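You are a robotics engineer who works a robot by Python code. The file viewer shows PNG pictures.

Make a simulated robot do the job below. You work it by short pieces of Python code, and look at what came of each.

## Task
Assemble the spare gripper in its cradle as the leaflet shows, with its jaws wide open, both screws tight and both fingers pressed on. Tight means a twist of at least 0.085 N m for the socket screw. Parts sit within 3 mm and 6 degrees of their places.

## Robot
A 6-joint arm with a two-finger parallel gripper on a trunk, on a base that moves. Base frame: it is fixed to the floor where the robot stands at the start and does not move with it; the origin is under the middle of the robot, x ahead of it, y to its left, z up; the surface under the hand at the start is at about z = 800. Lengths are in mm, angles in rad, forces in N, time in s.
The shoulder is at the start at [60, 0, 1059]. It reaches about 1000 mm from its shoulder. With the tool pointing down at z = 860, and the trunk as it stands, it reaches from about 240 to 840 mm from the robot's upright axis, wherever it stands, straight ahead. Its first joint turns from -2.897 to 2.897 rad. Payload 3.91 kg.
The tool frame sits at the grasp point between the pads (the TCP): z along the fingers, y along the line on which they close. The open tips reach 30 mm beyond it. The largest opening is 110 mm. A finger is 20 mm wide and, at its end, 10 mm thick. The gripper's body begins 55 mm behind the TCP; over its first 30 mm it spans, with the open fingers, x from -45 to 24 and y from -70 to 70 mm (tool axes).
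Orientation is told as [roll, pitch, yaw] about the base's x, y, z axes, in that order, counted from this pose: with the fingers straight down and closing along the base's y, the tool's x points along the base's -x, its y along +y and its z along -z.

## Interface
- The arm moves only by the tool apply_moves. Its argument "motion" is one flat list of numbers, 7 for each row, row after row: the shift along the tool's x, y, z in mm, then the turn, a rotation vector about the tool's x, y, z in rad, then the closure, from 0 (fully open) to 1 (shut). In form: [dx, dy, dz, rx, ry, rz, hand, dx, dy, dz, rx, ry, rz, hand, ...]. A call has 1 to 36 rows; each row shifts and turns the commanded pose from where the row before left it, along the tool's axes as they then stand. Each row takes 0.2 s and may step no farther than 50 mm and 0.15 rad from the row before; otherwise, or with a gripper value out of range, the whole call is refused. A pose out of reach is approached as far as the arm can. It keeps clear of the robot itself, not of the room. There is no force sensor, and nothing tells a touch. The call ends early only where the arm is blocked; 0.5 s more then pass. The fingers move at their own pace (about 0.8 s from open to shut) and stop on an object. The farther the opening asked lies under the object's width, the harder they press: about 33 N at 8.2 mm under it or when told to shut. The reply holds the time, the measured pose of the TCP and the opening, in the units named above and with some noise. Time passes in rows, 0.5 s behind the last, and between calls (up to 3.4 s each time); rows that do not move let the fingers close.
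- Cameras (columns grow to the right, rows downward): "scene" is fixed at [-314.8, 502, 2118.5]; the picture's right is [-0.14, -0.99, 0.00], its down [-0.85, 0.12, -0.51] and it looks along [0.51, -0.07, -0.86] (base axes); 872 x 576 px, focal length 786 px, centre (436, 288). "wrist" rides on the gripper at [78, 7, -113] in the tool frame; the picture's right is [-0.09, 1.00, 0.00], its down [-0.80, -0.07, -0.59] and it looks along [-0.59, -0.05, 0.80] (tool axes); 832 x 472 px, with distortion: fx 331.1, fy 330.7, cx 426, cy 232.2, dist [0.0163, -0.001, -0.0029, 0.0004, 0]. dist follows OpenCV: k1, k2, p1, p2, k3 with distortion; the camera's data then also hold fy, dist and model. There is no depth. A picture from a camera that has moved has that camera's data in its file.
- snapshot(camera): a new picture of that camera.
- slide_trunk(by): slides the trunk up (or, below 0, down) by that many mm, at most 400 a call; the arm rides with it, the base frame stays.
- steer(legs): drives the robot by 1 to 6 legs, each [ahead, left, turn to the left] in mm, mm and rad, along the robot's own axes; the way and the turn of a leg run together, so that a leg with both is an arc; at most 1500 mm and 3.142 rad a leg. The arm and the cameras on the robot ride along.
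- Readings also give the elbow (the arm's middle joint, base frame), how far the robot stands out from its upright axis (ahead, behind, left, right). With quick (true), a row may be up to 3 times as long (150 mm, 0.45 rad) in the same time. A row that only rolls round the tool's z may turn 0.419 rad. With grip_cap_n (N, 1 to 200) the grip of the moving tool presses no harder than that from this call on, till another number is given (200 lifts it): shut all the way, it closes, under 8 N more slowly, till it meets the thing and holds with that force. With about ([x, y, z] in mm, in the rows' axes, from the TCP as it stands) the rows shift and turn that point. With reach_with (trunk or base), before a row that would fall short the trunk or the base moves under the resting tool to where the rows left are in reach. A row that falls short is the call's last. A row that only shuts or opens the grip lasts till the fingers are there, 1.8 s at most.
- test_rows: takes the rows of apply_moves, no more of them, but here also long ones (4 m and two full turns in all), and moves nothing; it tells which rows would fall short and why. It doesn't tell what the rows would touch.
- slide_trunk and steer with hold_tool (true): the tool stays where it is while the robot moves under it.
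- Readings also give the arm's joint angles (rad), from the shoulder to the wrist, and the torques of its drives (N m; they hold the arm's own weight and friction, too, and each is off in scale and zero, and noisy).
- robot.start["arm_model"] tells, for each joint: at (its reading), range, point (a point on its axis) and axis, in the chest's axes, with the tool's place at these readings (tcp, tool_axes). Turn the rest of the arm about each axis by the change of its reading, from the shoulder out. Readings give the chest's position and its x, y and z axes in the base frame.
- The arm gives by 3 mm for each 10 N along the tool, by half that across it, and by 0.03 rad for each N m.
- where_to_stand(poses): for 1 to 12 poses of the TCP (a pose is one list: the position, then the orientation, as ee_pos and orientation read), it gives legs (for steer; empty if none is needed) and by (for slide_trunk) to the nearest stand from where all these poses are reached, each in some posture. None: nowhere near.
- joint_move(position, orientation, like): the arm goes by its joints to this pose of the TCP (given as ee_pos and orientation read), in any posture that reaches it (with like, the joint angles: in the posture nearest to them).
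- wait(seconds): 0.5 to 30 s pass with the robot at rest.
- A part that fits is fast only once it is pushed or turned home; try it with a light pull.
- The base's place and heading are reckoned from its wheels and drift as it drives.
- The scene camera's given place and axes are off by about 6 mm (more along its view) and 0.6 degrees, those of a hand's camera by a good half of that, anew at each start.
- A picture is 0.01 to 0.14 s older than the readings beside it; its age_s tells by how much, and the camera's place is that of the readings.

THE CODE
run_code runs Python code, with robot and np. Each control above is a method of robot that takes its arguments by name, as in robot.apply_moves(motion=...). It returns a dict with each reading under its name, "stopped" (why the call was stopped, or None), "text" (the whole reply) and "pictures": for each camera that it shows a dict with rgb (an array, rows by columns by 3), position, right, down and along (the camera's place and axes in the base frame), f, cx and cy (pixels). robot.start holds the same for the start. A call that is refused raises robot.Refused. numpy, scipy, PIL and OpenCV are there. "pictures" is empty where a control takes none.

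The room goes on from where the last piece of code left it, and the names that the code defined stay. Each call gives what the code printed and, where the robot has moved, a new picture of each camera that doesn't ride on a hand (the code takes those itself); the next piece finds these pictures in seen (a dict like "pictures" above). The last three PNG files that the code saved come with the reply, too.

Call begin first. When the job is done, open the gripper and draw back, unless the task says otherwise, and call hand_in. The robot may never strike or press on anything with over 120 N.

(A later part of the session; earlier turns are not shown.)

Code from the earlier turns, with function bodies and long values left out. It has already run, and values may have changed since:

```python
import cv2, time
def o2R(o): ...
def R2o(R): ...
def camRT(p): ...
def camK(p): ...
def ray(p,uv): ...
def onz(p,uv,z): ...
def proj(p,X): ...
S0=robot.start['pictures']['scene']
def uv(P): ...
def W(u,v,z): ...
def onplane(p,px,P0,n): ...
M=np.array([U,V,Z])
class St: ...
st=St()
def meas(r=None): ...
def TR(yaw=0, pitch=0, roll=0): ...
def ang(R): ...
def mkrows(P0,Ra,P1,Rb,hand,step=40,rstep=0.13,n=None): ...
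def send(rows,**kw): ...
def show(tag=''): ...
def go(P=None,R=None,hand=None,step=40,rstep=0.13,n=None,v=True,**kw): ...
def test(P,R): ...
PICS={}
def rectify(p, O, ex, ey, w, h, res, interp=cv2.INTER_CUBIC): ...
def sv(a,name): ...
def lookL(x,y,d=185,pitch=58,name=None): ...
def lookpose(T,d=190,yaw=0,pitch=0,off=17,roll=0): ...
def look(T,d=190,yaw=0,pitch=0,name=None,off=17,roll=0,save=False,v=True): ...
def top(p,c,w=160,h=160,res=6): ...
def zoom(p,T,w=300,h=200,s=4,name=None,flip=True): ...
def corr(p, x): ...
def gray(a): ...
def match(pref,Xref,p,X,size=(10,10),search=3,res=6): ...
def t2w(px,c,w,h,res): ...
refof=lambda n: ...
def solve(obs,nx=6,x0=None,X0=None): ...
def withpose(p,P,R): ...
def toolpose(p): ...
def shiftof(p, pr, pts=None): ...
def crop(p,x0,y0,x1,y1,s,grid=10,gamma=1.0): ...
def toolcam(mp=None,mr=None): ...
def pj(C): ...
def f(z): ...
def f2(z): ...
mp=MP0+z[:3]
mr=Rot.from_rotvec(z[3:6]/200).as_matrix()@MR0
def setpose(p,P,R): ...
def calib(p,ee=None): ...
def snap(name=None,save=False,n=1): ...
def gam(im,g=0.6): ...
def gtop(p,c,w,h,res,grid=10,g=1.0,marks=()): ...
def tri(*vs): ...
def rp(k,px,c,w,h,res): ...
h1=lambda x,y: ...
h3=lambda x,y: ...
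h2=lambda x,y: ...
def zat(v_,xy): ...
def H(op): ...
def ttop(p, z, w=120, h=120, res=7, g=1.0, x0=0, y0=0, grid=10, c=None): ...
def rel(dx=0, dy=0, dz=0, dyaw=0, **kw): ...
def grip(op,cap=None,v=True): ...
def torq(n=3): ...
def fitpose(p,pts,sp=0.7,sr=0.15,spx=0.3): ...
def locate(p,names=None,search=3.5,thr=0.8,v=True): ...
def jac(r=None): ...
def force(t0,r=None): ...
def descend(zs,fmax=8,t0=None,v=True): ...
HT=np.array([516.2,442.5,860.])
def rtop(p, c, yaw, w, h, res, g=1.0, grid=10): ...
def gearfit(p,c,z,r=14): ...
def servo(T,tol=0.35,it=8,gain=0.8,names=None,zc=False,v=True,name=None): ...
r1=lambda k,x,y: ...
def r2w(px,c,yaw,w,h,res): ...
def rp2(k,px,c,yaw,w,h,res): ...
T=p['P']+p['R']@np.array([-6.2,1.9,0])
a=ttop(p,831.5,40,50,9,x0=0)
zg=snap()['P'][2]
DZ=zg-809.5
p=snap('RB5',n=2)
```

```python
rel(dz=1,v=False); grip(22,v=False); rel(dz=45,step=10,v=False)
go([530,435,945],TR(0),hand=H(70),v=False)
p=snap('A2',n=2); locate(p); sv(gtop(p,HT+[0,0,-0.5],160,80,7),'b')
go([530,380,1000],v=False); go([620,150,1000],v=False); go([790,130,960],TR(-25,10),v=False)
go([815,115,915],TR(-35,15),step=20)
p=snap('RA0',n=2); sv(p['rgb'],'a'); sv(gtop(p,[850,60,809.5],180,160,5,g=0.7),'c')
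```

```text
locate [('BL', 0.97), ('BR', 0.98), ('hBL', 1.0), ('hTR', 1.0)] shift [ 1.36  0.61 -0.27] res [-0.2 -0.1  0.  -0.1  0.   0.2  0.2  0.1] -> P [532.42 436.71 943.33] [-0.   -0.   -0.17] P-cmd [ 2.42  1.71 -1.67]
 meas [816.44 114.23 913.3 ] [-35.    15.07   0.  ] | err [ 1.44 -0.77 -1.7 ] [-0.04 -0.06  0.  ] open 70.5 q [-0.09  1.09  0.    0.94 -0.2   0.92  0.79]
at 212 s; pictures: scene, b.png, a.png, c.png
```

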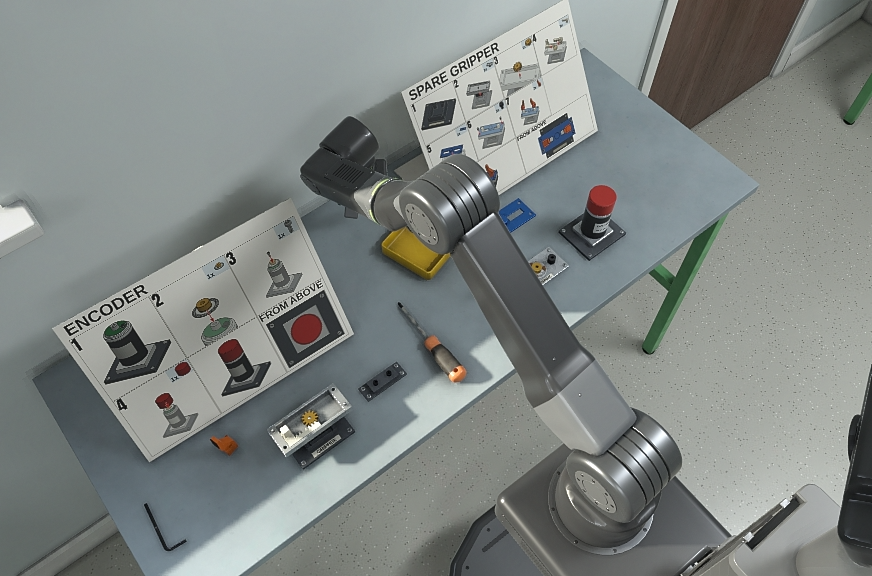

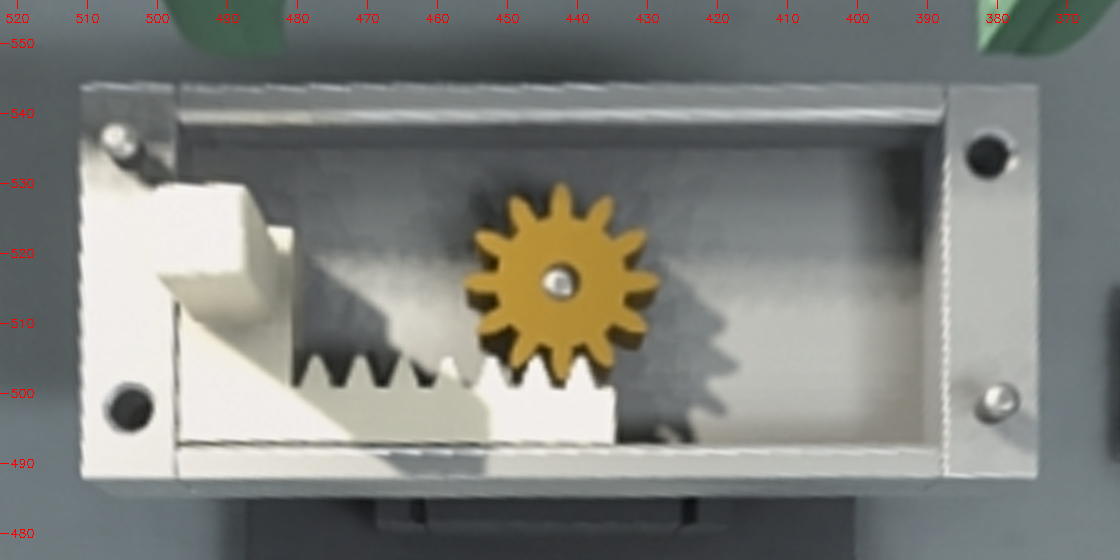

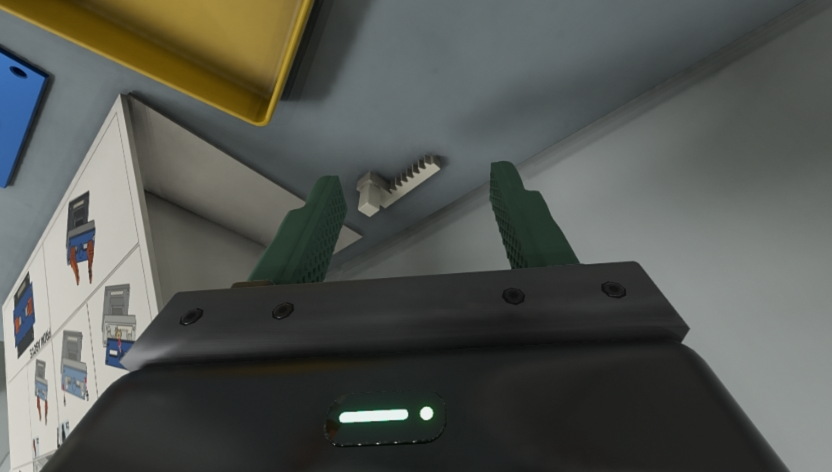

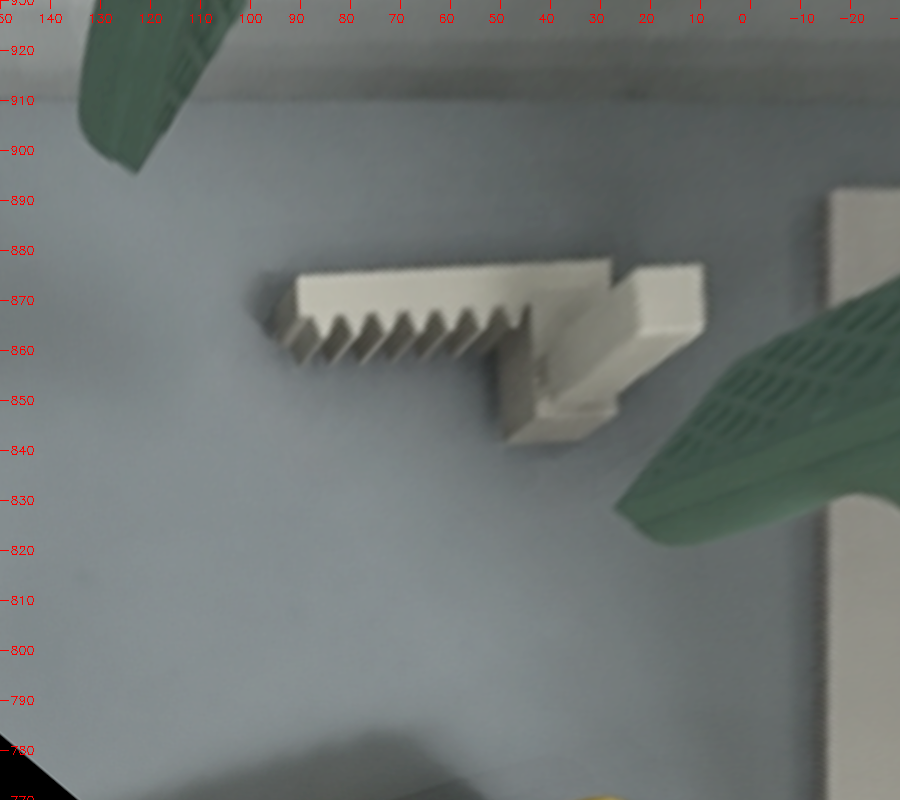

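```python
# scene camera in the present table frame, from known points
SC=dict(S0); 
for k in ['position','right','down','along']: SC[k]=M@np.array(S0[k])
cur=seen['scene']['rgb']
tc=toolcam(mp,mr)
def ontool(px,ax,val):
    t,v=ray(tc,px); return t+v*(val-t[ax])/v[ax]
for px in [(122,360),(690,330),(175,293),(640,262),(130,372),(682,342),(45,470),(770,440)]: print(px,ontool(px,0,24))
p=PICS['RA0']; g0=PICS['G0']; g1=PICS['G1']
print('base sheet corner',tri((p,(362,237)),(g1,(199,273))), onz(p,(362,237),801), onz(p,(124,93),801))
print('tray corner',tri((p,(264,124)),(g0,(266,63)),(g1,(166,103))))
print('board edge',[onplane(p,px,np.array([0,-24,0]),np.array([0,1,0])) for px in [(130,120),(145,210),(160,310)]])
print('gusset',onz(p,(146,190),802),onz(p,(265,246),802))
print('table back',onz(p,(420,222),799.3),onz(p,(600,122),799.3),onz(g1,(700,262),799.3))
Wc=st.P-205*st.R[:,2]; print('wrist',Wc)
off=np.array([0,18,0])
im=crop(cur,280,90,440,240,6)
q1=st.last['joint angles'][0]; hd=np.radians(-1)-q1; rt=np.array([np.sin(hd),-np.cos(hd),0])
for d in range(-60,121,20):
    px=proj(SC,Wc+off+rt*d)[0]; c=(int((px[0]+.5-280)*6),int((px[1]+.5-90)*6)); cv2.circle(im,c,4,(0,255,0),-1); cv2.putText(im,str(d),c,0,0.5,(255,255,0),1)
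print(proj(SC,np.array([855,35,831])+off),proj(SC,np.array([516,442.5,860])+off))
sv(im,'a')
```

```text
(122, 360) [ 24.   -53.65 -75.12]
(690, 330) [ 24.    54.36 -75.87]
(175, 293) [ 24.   -54.03 -57.32]
(640, 262) [ 24.    55.01 -57.55]
(130, 372) [ 24.   -50.   -77.88]
(682, 342) [ 24.    51.58 -78.2 ]
(45, 470) [ 24.   -51.51 -93.59]
(770, 440) [ 24.    53.52 -93.82]
base sheet corner (array([897.18, -23.18, 802.59]), [0.94, 1.32]) [899.41 -26.05 801.  ] [704.79 -24.85 801.  ]
tray corner (array([765.9 ,  45.09, 831.9 ]), [0.82, 1.18, 0.84])
board edge [array([715.12, -24.  , 818.58]), array([744.91, -24.  , 871.56]), array([773.18, -24.  , 922.71])]
gusset [ 741.97 -107.06  802.  ] [ 844.16 -108.19  802.  ]
table back [921.7   30.63 799.3 ] [923.47 196.52 799.3 ] [922.91 366.86 799.3 ]
wrist [ 771.54  145.43 1113.01]
[[381.22 182.69]] [[303.23 412.31]]
at 212 s; pictures: a.png
```

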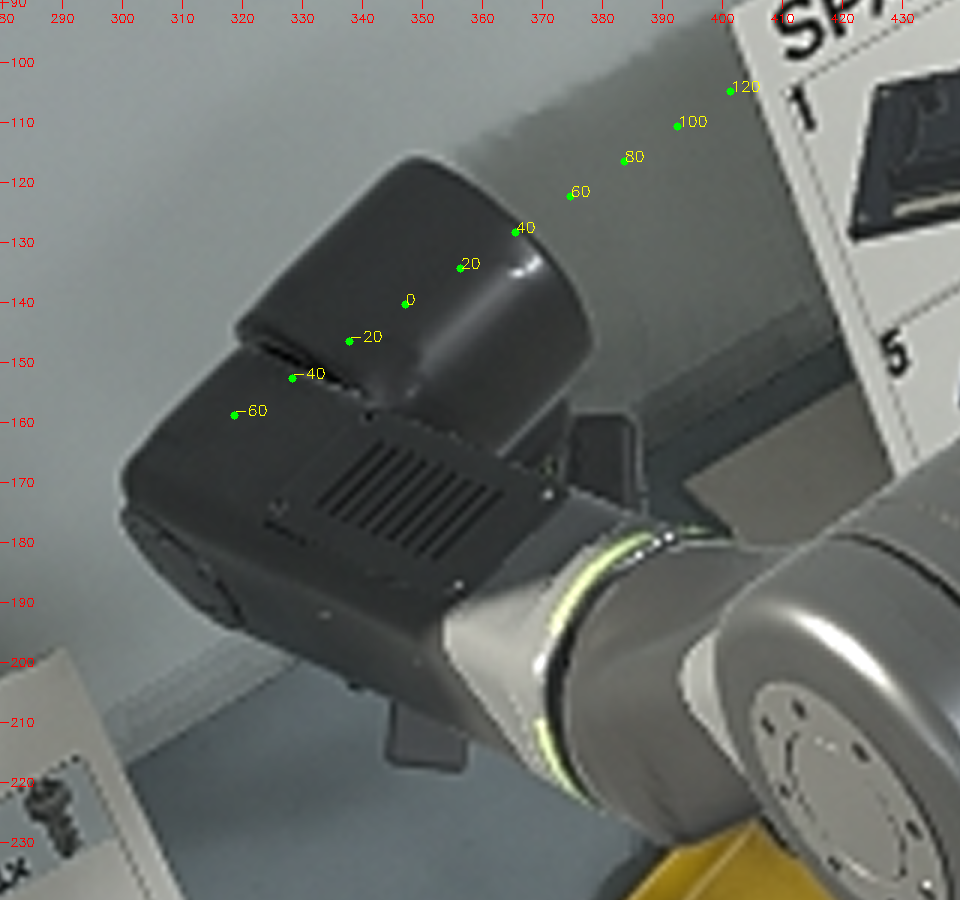

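```python
print(test([856,35,845],TR(2.9)),test([856,70,875],TR(2.9)))
go([835,95,900],TR(2.9),hand=H(30),step=20,v=False)
go([853,55,875],step=12)
p=snap('RA1',n=2); sv(np.hstack([ttop(p,809.6,90,60,8,y0=0,x0=-5,g=0.7),ttop(p,831.5,40,60,8,x0=-5,y0=-20,g=0.7)]),'a'); sv(p['rgb'],'b')
```

```text
every row is in reach every row is in reach
 meas [853.67  55.86 873.5 ] [2.99 0.17 0.06] | err [ 0.67  0.86 -1.5 ] [ 0.07 -0.17  0.09] open 30.4 q [ 0.04  1.36  0.    0.4   0.    1.38 -0.11]
at 215 s; pictures: scene, a.png, b.png
```

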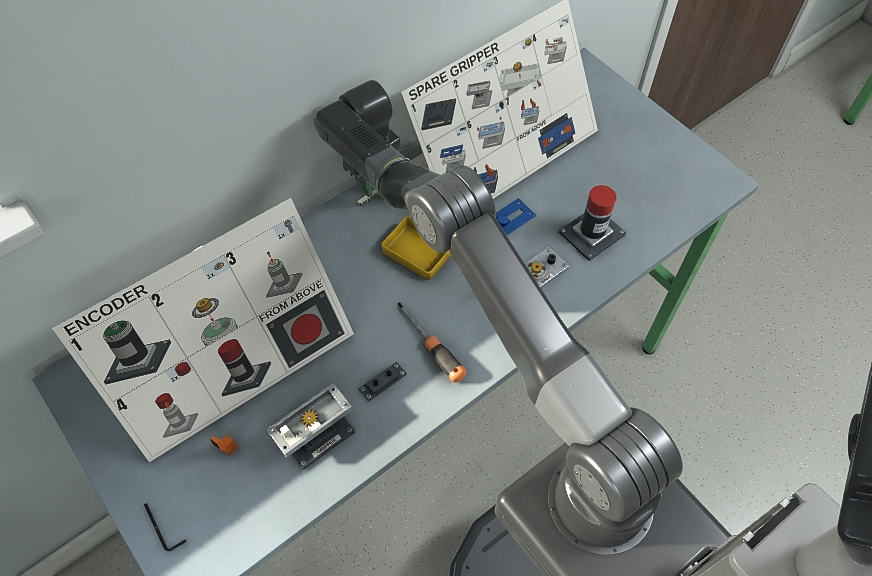

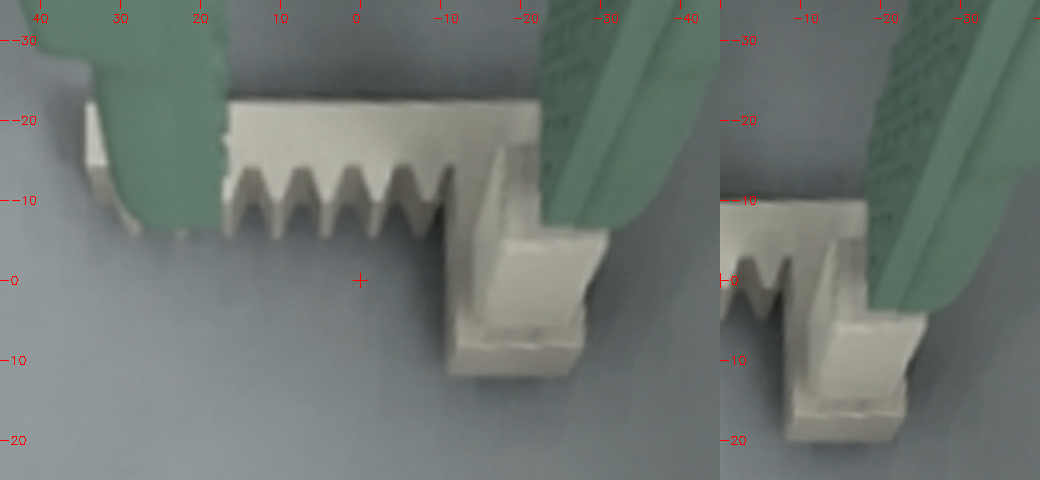

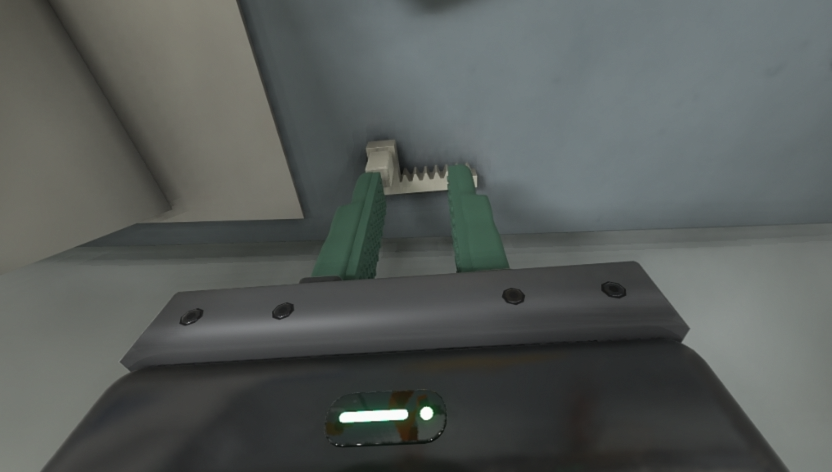

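```python
T=p['P']+p['R']@np.array([0,-19.7,0]); print(T)
t0=np.array(st.last['joint torques'])
go([T[0]-0.5,T[1],870],TR(3.0),step=6,hand=H(26)); print(force(t0))
go([T[0]-0.5,T[1],845],step=6); print(force(t0))
p=snap('RA2',n=2); a=ttop(p,831.5,40,50,9,x0=0,g=0.7)
grip(0,cap=30)
zg=snap()['P'][2]; print('grasp z',zg)
rel(dz=12,step=6,v=False); go([835,100,870],step=12)
p=snap('RA3',n=2); DZ=zg-809.5
sv(np.hstack([a,ttop(p,p['P'][2]-DZ,80,50,9,y0=20,x0=-4,g=0.7)]),'a')
```

```text
[854.44  35.92 873.67]
 meas [854.49  35.95 868.8 ] [2.99 0.06 0.06] | err [ 0.54  0.03 -1.2 ] [ 0.06 -0.05 -0.01] open 26.2 q [ 0.07  1.38  0.    0.36  0.    1.39 -0.14]
[-0.31  0.17 -0.23]
 meas [854.98  36.01 843.4 ] [2.99 0.06 0.06] | err [ 1.04  0.09 -1.6 ] [ 0.06 -0.05 -0.01] open 26.2 q [ 0.06  1.41  0.    0.37  0.    1.36 -0.14]
[ 0.04 -0.17 -0.92]
grip meas [855.28  36.53 843.  ] [ 2.93 -0.11  0.23] | err [ 1.34  0.61 -2.  ] [ 0.22  0.13 -0.07] open 10.7 q [ 0.06  1.42  0.    0.36  0.    1.36 -0.14]
grasp z 843.0885822630366
 meas [836.04 101.58 868.5 ] [ 2.93 -0.11  0.23] | err [ 1.04  1.58 -1.5 ] [ 0.22  0.13 -0.07] open 10.7 q [-0.02  1.29  0.    0.56  0.    1.29 -0.05]
at 221 s; pictures: scene, a.png
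```

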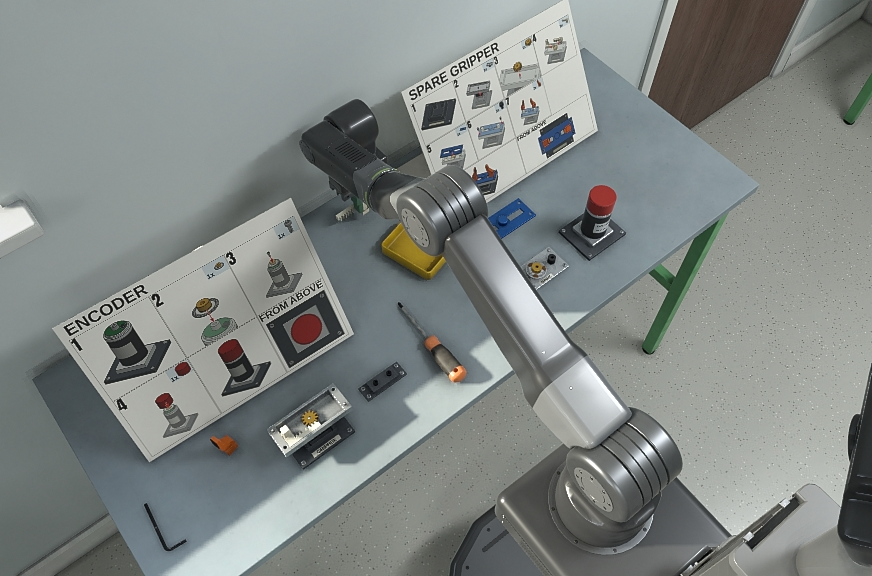

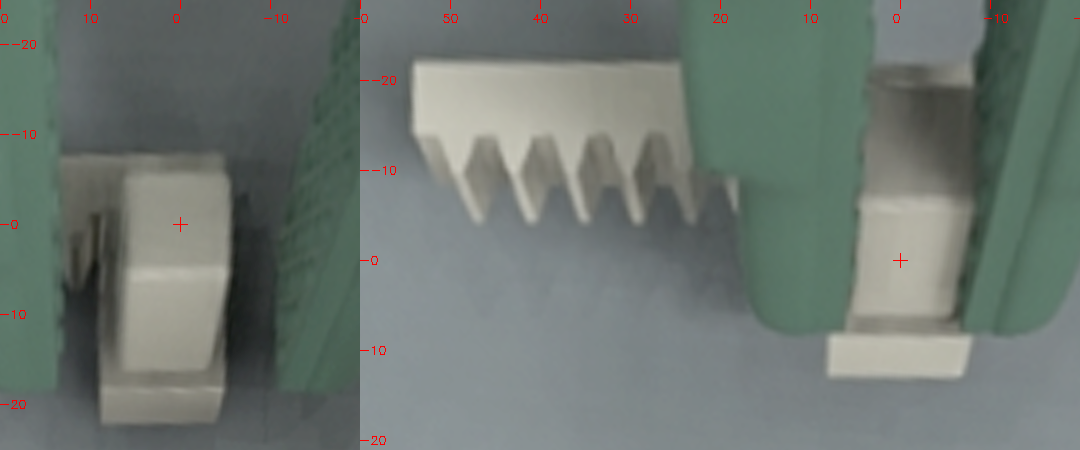

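```python
go([800,125,950],step=20,v=False); go([620,140,990],v=False); go([520,300,990],TR(0.25),v=False); go([516,395.5,970],v=False)
go([515.8,395.5,912],step=15,v=False)
go([515.8,395.5,908],v=False)
p=servo([516.3,396.5,906.5],name='RA4')
locate(p)
sv(np.vstack([gtop(p,HT+[0,-20,-0.5],120,64,9),gtop(p,[516.2,422.5,p['P'][2]-DZ],120,64,9)]),'a')
```

```text
servo 0 e [-0.93  0.36  0.36] [ 0.36 -0.17 -0.05] 
 servo 1 e [-0.9   0.4   0.14] [ 0.35 -0.15 -0.04] 
 servo 2 e [0.22 0.32 0.04] [ 0.34 -0.16 -0.11] 
 servo 3 e [-0.58 -0.58 -0.15] [ 0.34 -0.16 -0.09] 
 servo 4 e [-0.13 -0.1  -0.2 ] [ 0.36 -0.14 -0.09] 
locate [('BL', 0.98), ('BR', 0.96), ('hBL', 0.99)] shift [ 0.08  0.08 -0.09] res [-0.3 -0.2  0.2 -0.   0.1  0.2] -> P [516.52 396.68 906.61] [ 0.36 -0.18 -0.11] P-cmd [ 2.47  0.78 -1.39]
at 231 s; pictures: scene, a.png
```

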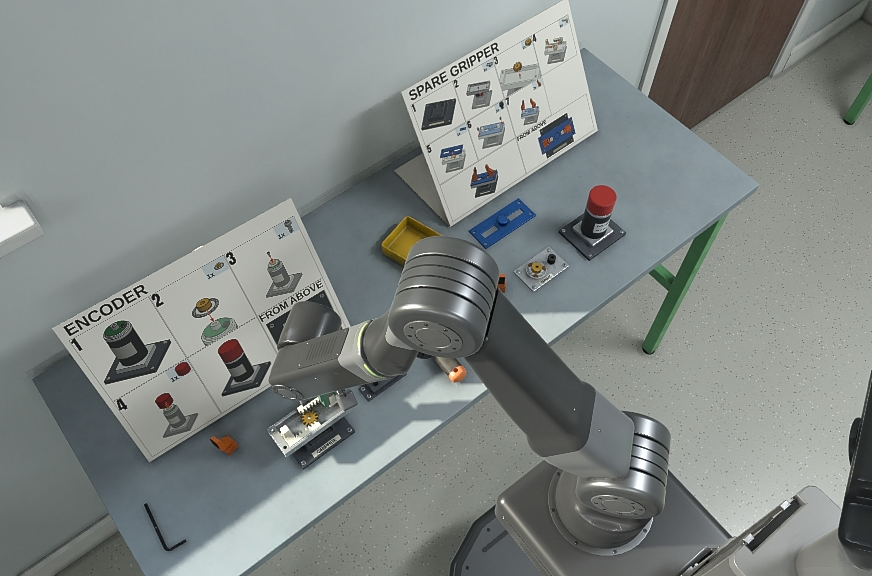

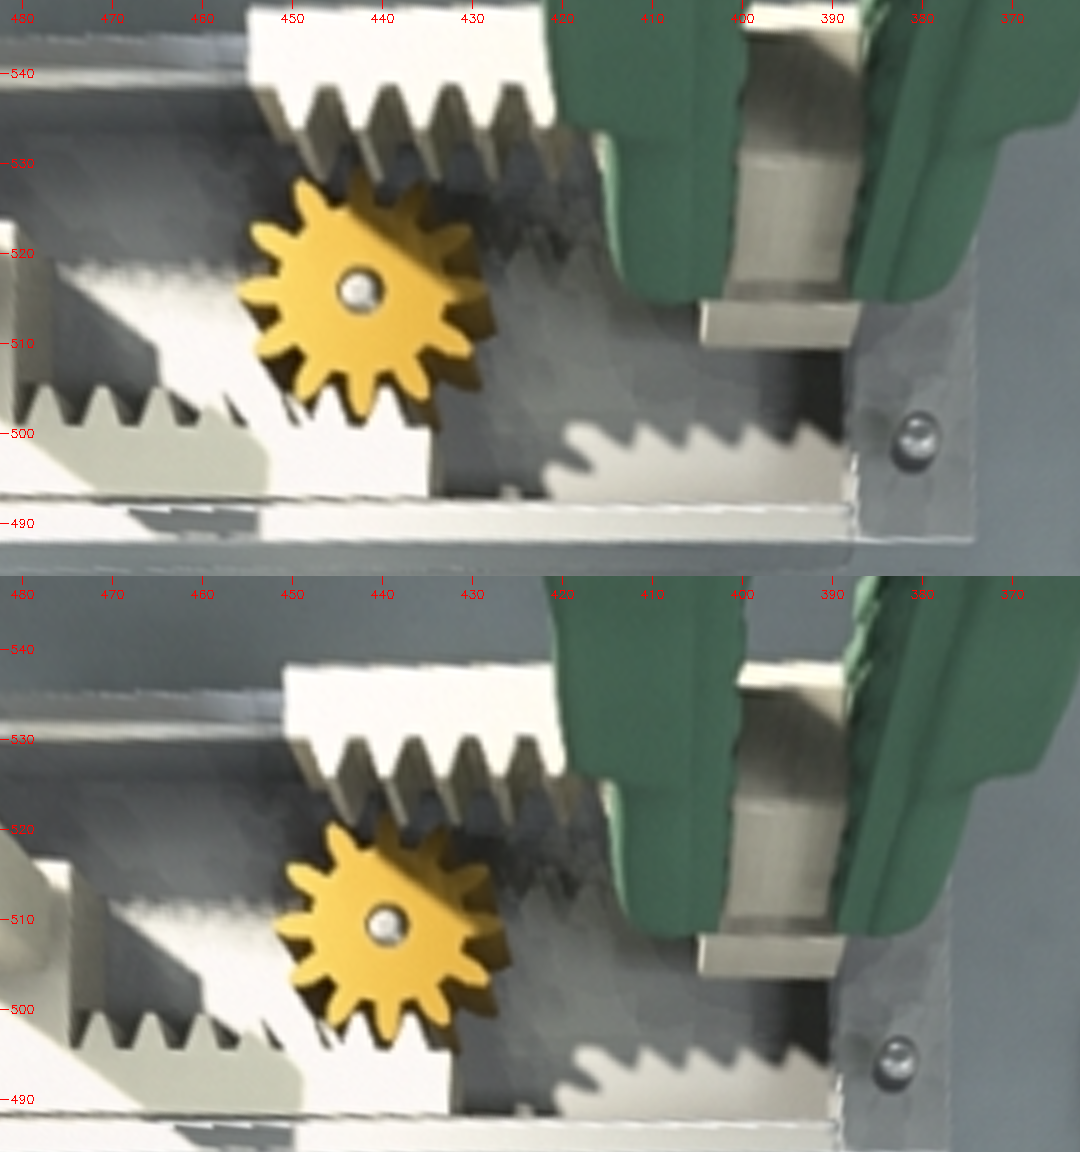

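```python
def descend_v(T,zs,fmax=3.5,t0=None,gain=0.5,names=None,lim=0.3):
    cor=np.zeros(2)
    for zz in zs:
        go([st.P[0]+cor[0],st.P[1]+cor[1],zz],v=False,step=6)
        if t0 is None: t0=np.array(st.last['joint torques'])
        Fx=force(t0); p=snap('last'); locate(p,names,v=False); e=np.array(T[:2])-p['P'][:2]
        cor=gain*e if np.linalg.norm(e)>lim else np.zeros(2)
        print('z cmd %.1f true %.1f'%(zz,p['P'][2]),'e',e,'F',Fx)
        if Fx[2]>fmax: print('contact'); break
    return t0
t0=descend_v([516.3,396.5],[907,906,905,904,903,901.5,900,898.5,897,895.5,894.5,893.5,892.5,891.5])
p=snap('RA5',n=2); locate(p); sv(gtop(p,HT+[0,-20,-0.5],120,64,9),'a')
```

```text
z cmd 907.0 true 905.4 e [ 0.72 -0.41] F [0. 0. 0.]
z cmd 906.0 true 904.5 e [-0.27 -0.02] F [ 0.08  0.39 -0.14]
z cmd 905.0 true 903.2 e [-0.42  0.15] F [ 0.57 -0.01 -0.38]
z cmd 904.0 true 901.7 e [-0.18  0.46] F [ 0.27  0.57 -0.92]
z cmd 903.0 true 901.4 e [-0.28  0.41] F [ 0.54  0.14 -0.34]
z cmd 901.5 true 899.6 e [ 0.21 -0.42] F [ 0.99  0.56 -0.41]
z cmd 900.0 true 898.5 e [ 0.02 -0.46] F [ 0.06  0.26 -0.23]
z cmd 898.5 true 896.6 e [0.3 0.2] F [ 0.7   1.24 -0.27]
z cmd 897.0 true 895.7 e [0.22 0.11] F [ 0.28  0.74 -0.54]
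z cmd 895.5 true 894.3 e [ 0.19 -0.47] F [ 0.3   0.73 -0.6 ]
z cmd 894.5 true 893.5 e [0.44 0.02] F [ 0.68  1.46 -1.2 ]
z cmd 893.5 true 893.3 e [0.38 0.12] F [0.13 0.21 4.4 ]
contact
locate [('BL', 0.96), ('BR', 0.96), ('hBL', 1.0)] shift [0.35 0.23 0.5 ] res [-0.2 -0.2  0.1 -0.   0.1  0.2] -> P [515.92 396.38 893.31] [ 0.36 -0.13  0.  ] P-cmd [ 1.38  0.74 -0.19]
at 237 s; pictures: scene, a.png
```

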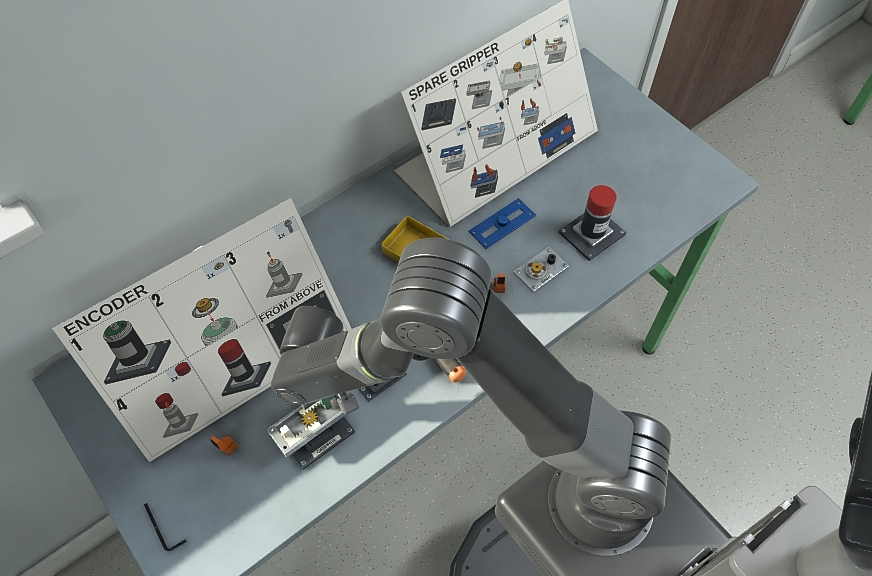

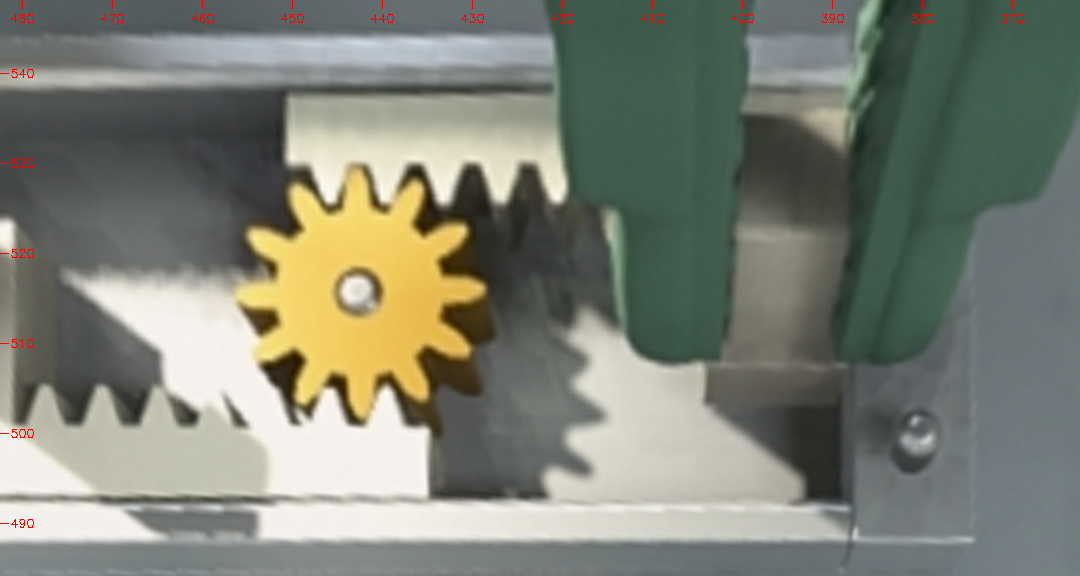

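```python
rel(dz=1,v=False); grip(22,v=False); rel(dz=50,step=10,v=False)
go([525,432,950],TR(0),hand=H(50),v=False)
p=snap('A3',n=2); locate(p); sv(gtop(p,HT+[0,0,-0.5],160,80,7),'b')
go([530,380,990],v=False); go([620,-50,990],v=False); go([645,-112,950],v=False); go([655,-112,880],step=20)
p=snap('CV1',n=2); sv(np.vstack([gtop(PICS[k],[645,-112,802.5],160,76,7,g=0.8) for k in ['CV0','CV1']]),'a')
```

```text
locate [('BL', 0.97), ('BR', 0.98), ('hBL', 1.0), ('hTR', 0.99)] shift [ 2.2   0.13 -0.15] res [-0.1 -0.1  0.  -0.1 -0.   0.2  0.2  0. ] -> P [528.5  432.7  948.46] [-0.13 -0.05 -0.04] P-cmd [ 3.5   0.7  -1.54]
 meas [ 653.49 -109.16  878.7 ] [ 0.07 -0.29  0.11] | err [-1.51  2.84 -1.3 ] [0.11 0.29 0.07] open 49.5 q [ 0.33  1.02  0.    1.14  0.    0.99 -0.35]
at 246 s; pictures: scene, b.png, a.png
```

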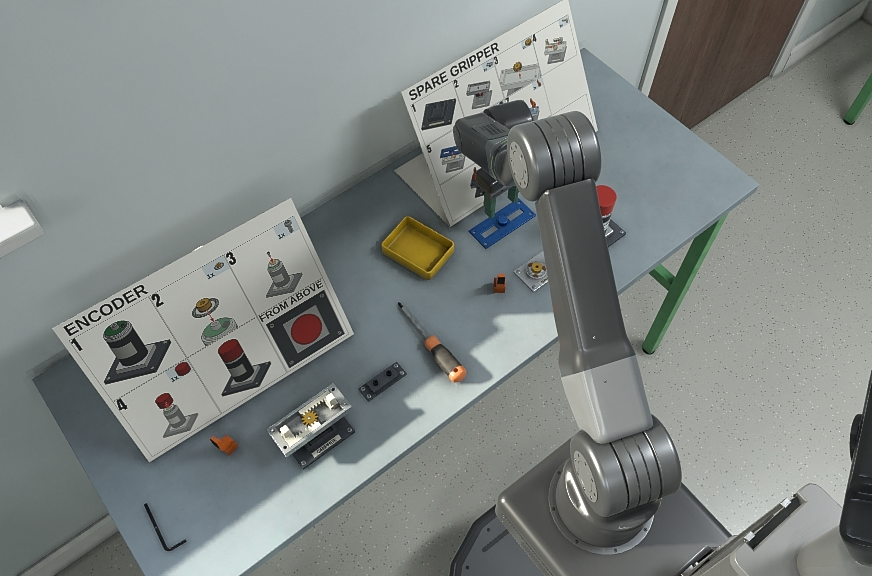

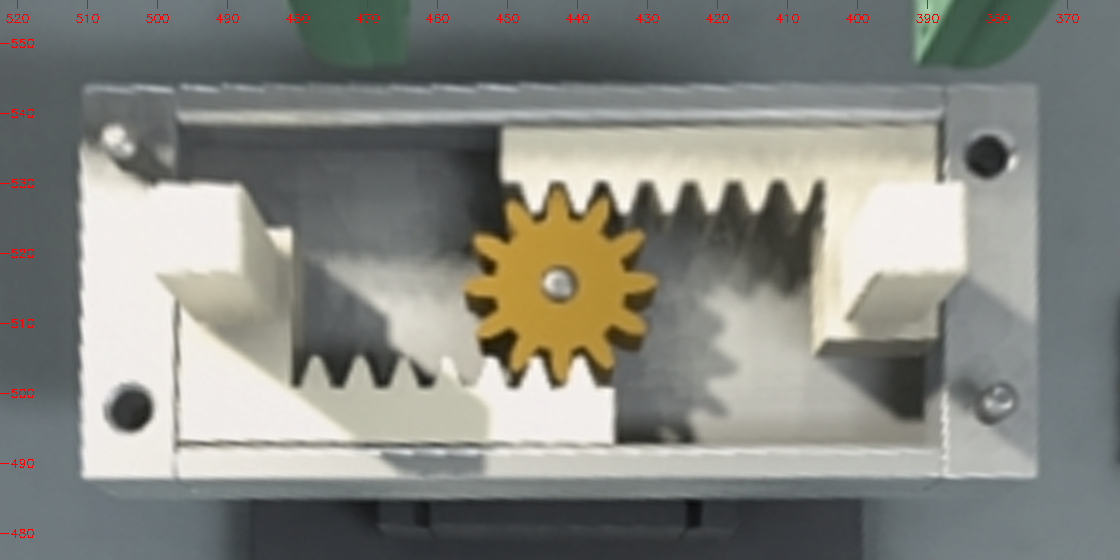

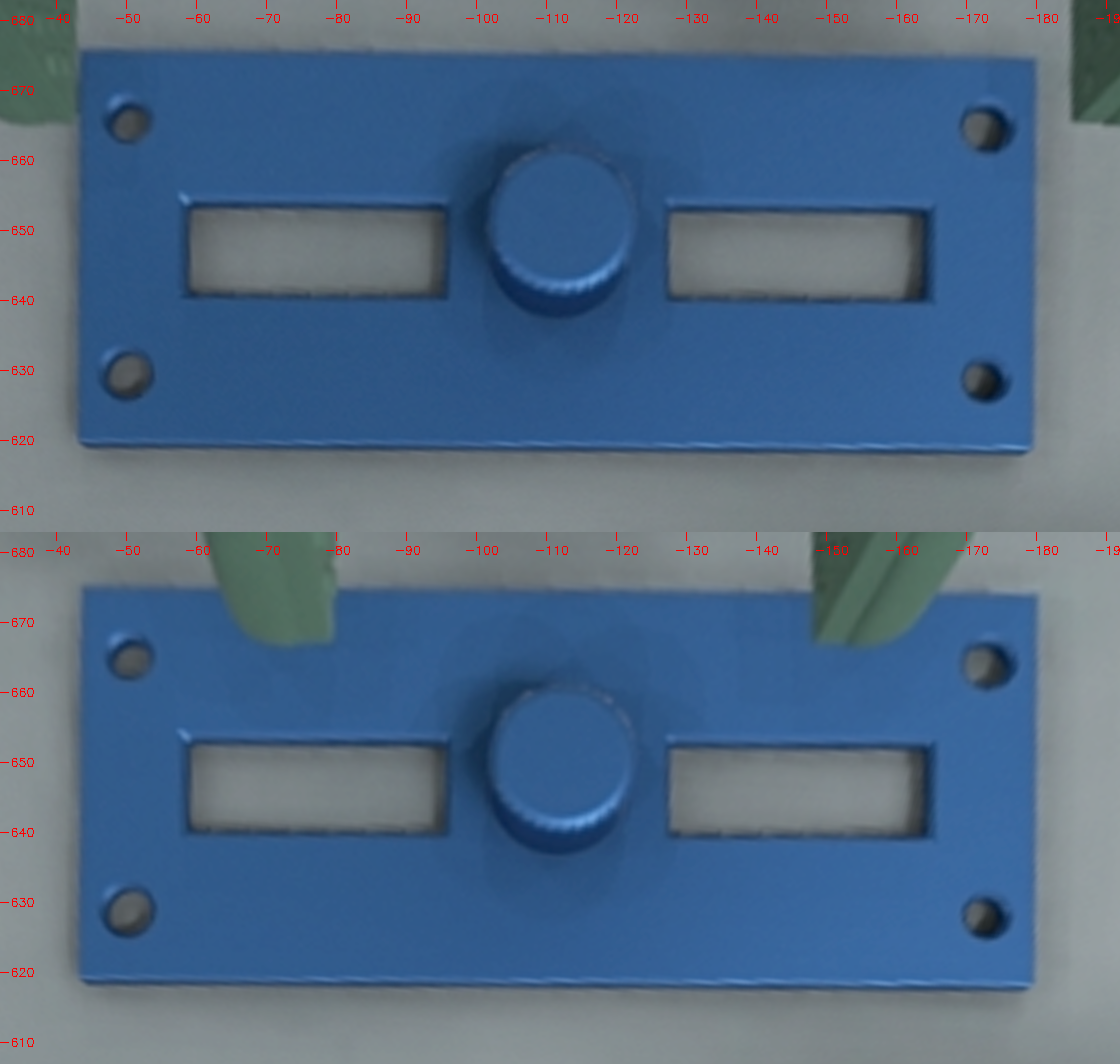

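```python
go([646.8,-112.3,850],TR(-0.45),hand=H(36),step=12,v=False)
go([646.8,-112.3,836],step=7)
p=snap('CV2',n=2); a=ttop(p,802.5,150,70,7,g=0.8); print(p['P'])
sv(a,'a')
```

```text
meas [ 647.42 -111.65  834.4 ] [-0.51 -0.   -0.11] | err [ 0.62  0.65 -1.6 ] [-0.11  0.   -0.06] open 35.7 q [ 0.34  1.08  0.    1.17 -0.    0.89 -0.35]
[ 647.47 -111.98  834.82]
at 248 s; pictures: scene, a.png
```

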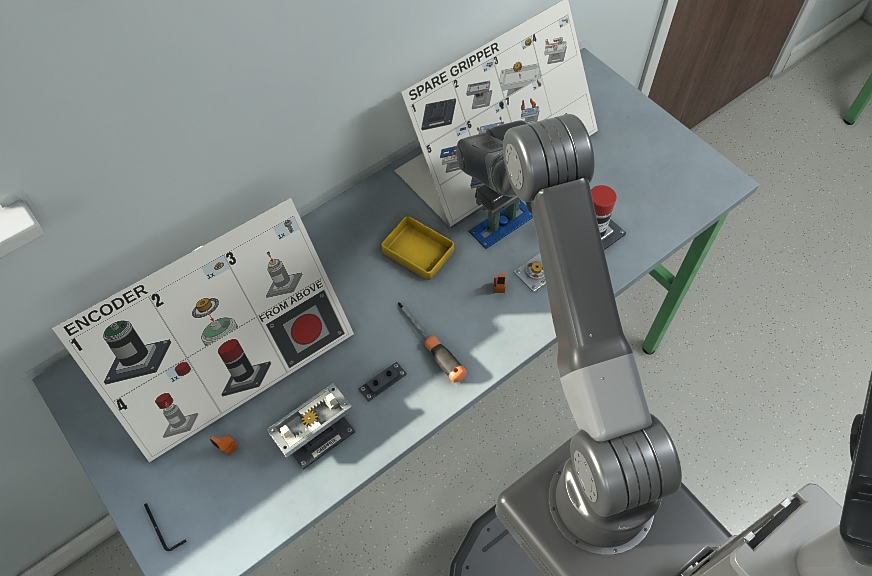

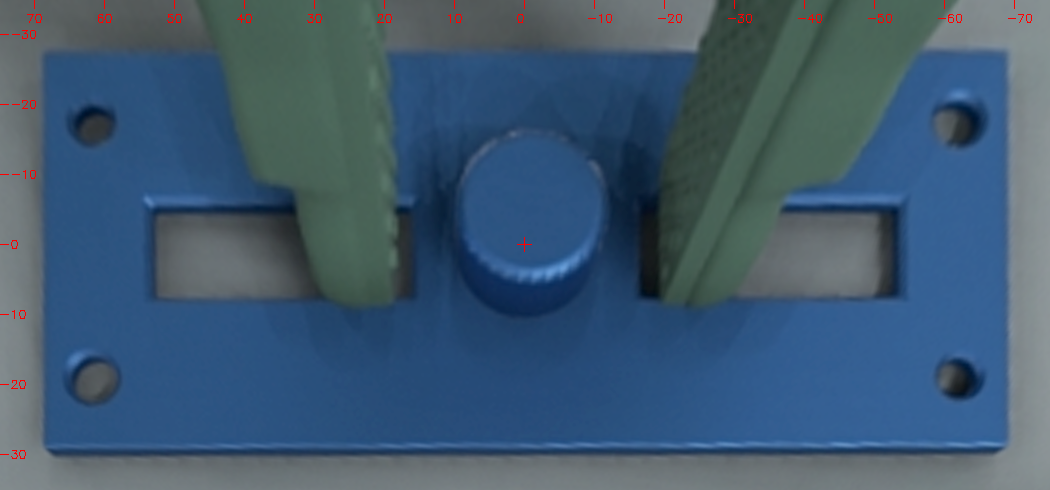

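```python
rel(dz=0.7,v=False)
grip(0,cap=33)
zg=snap()['P'][2]; print('grasp z',zg)
rel(dz=25,step=8)
p=snap('CV3',n=3); DZ=zg-803.3
sv(ttop(p,p['P'][2]-DZ,150,70,8,g=0.8),'a')
```

```text
grip meas [ 647.61 -111.53  834.5 ] [-0.51 -0.   -0.11] | err [ 0.81  0.77 -2.2 ] [-0.11  0.   -0.06] open 18.9 q [ 0.34  1.08  0.    1.16 -0.    0.89 -0.35]
grasp z 835.1303345921018
 meas [ 647.8 -110.6  859.6] [-0.56 -0.06 -0.11] | err [ 1.   1.7 -2.1] [-0.11  0.06 -0.11] open 18.9 q [ 0.34  1.04  0.    1.17 -0.    0.94 -0.35]
at 250 s; pictures: scene, a.png
```

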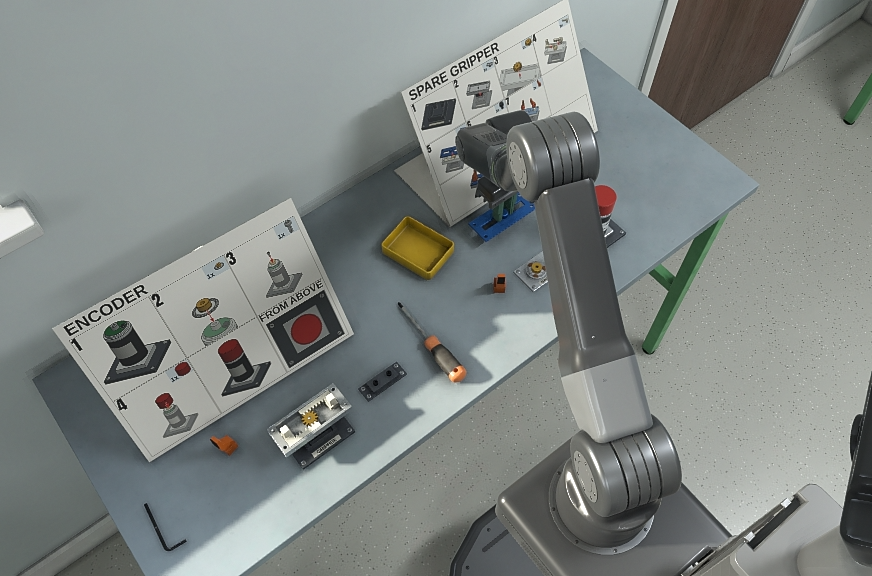

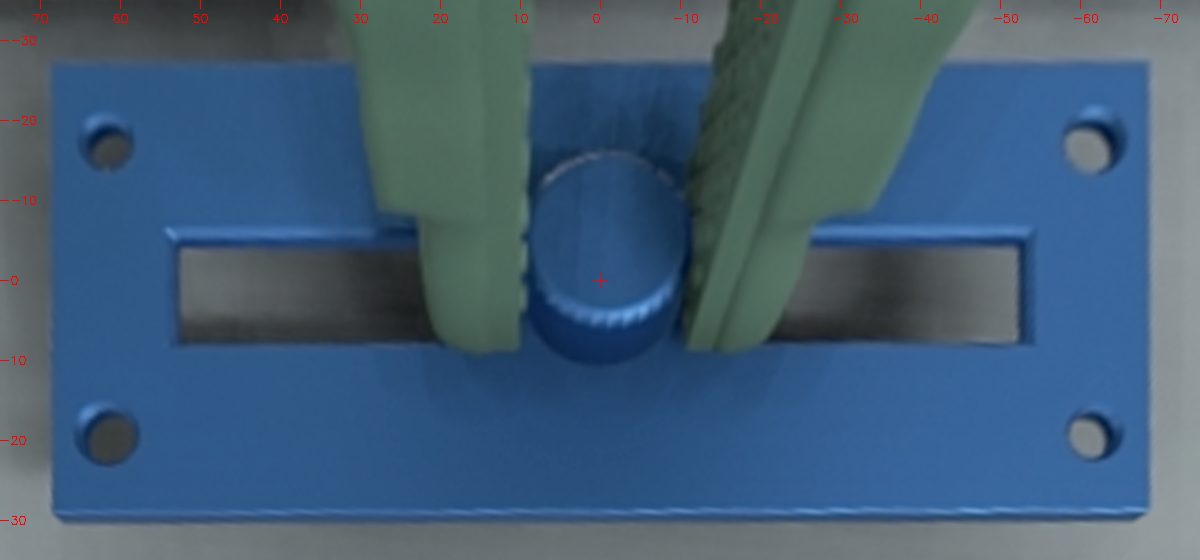

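```python
go([630,-105,990],v=False,step=25); go([520,200,990],TR(0),v=False); go([516,442,980],v=False)
go([515.8,442,925],step=15,v=False)
go([515.8,442,921.5],v=False)
p=servo([517.15,442.75,920],name='CV4',names=['BL','BR'])
locate(p,['BL','BR'])
sv(np.vstack([gtop(p,[516,442.6,881.5],150,70,7),gtop(p,[516,442.6,p['P'][2]-DZ+0.8],150,70,7)]),'a')
```

```text
servo 0 e [-0.67  0.08  0.35] [-0.08  0.09 -0.01] 
 servo 1 e [-0.8  -0.02  0.42] [-0.08  0.1  -0.  ] 
 servo 2 e [-0.29 -0.66  0.36] [-0.1   0.14  0.02] 
 servo 3 e [ 0.26 -0.03  0.55] [-0.09  0.16  0.03] 
locate [('BL', 0.97), ('BR', 0.98)] shift [ 0.04  0.01 -0.21] res [-0.1  0.   0.1 -0. ] -> P [516.93 442.79 919.23] [-0.11  0.17  0.04] P-cmd [ 2.55  1.27 -2.27]
at 260 s; pictures: scene, a.png
```

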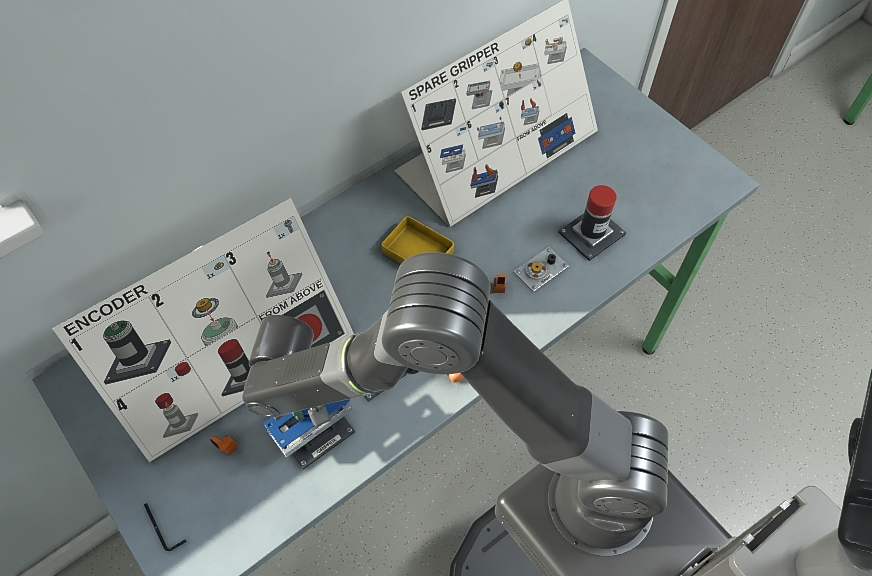

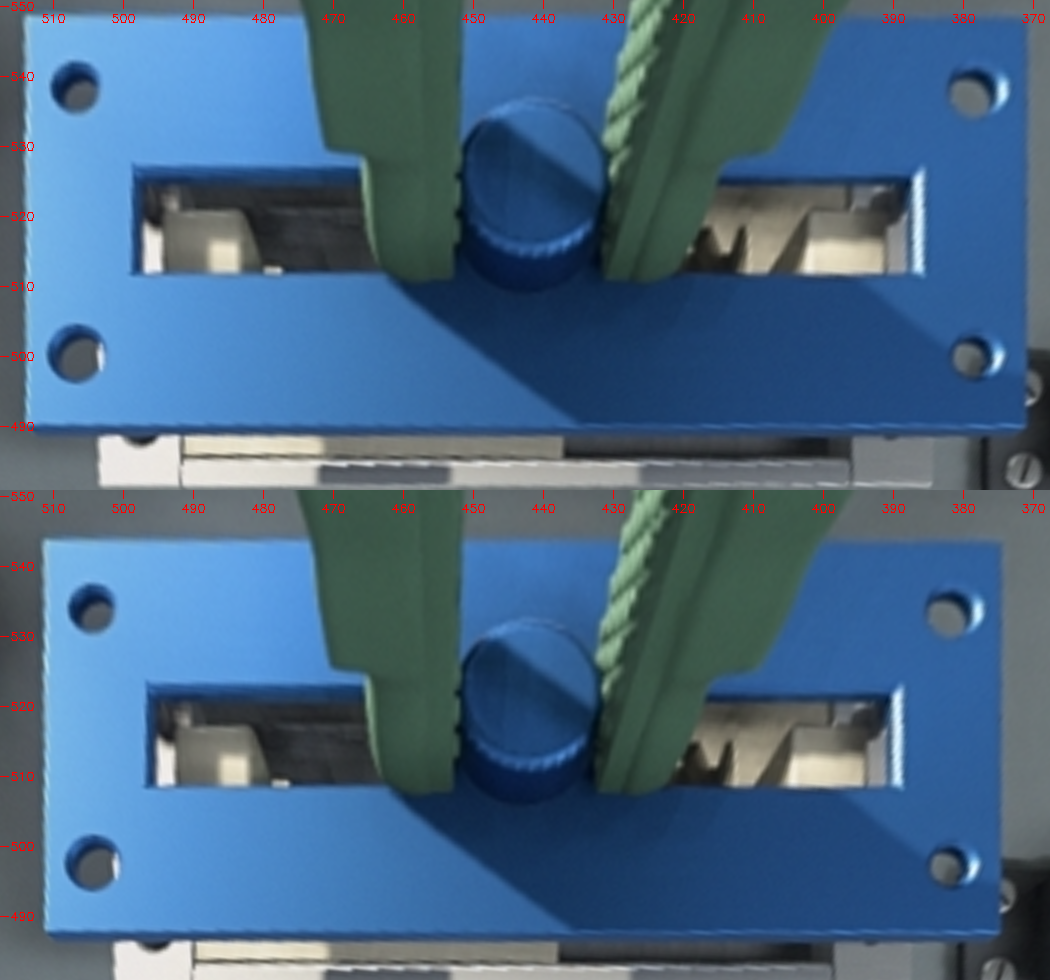

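```python
rel(dyaw=0.1,v=False)
t0=descend_v([517.1,442.6],[920,918.5,917,915.5,913,910,907,905,903.5],names=['BL','BR'])
p=snap('CV5',n=2); locate(p,['BL','BR'])
sv(gtop(p,[516,442.6,p['P'][2]-DZ+0.8],150,76,7),'a')
```

```text
z cmd 920.0 true 917.9 e [ 0.74 -0.66] F [0. 0. 0.]
z cmd 918.5 true 916.6 e [ 0.81 -0.07] F [ 0.72  1.2  -0.95]
z cmd 917.0 true 914.5 e [ 0.16 -0.25] F [ 0.71  0.78 -1.62]
z cmd 915.5 true 913.3 e [0.34 0.19] F [ 0.4   0.97 -0.61]
z cmd 913.0 true 911.1 e [ 0.76 -0.37] F [ 0.02  0.22 -0.05]
z cmd 910.0 true 908.6 e [0.71 0.09] F [ 0.97  1.24 -1.65]
z cmd 907.0 true 906.0 e [-0.07  0.34] F [ 1.1   0.78 -0.45]
z cmd 905.0 true 903.6 e [-0.31  0.25] F [ 0.5   0.81 -0.47]
z cmd 903.5 true 901.6 e [-0.85 -0.01] F [ 1.08  0.96 -0.78]
locate [('BL', 0.98), ('BR', 0.98)] shift [ 0.59  0.5  -0.58] res [-0.1  0.1  0.2 -0.1] -> P [517.95 442.61 901.65] [-0.09  0.1   0.03] P-cmd [ 2.07  1.21 -1.85]
at 267 s; pictures: scene, a.png
```

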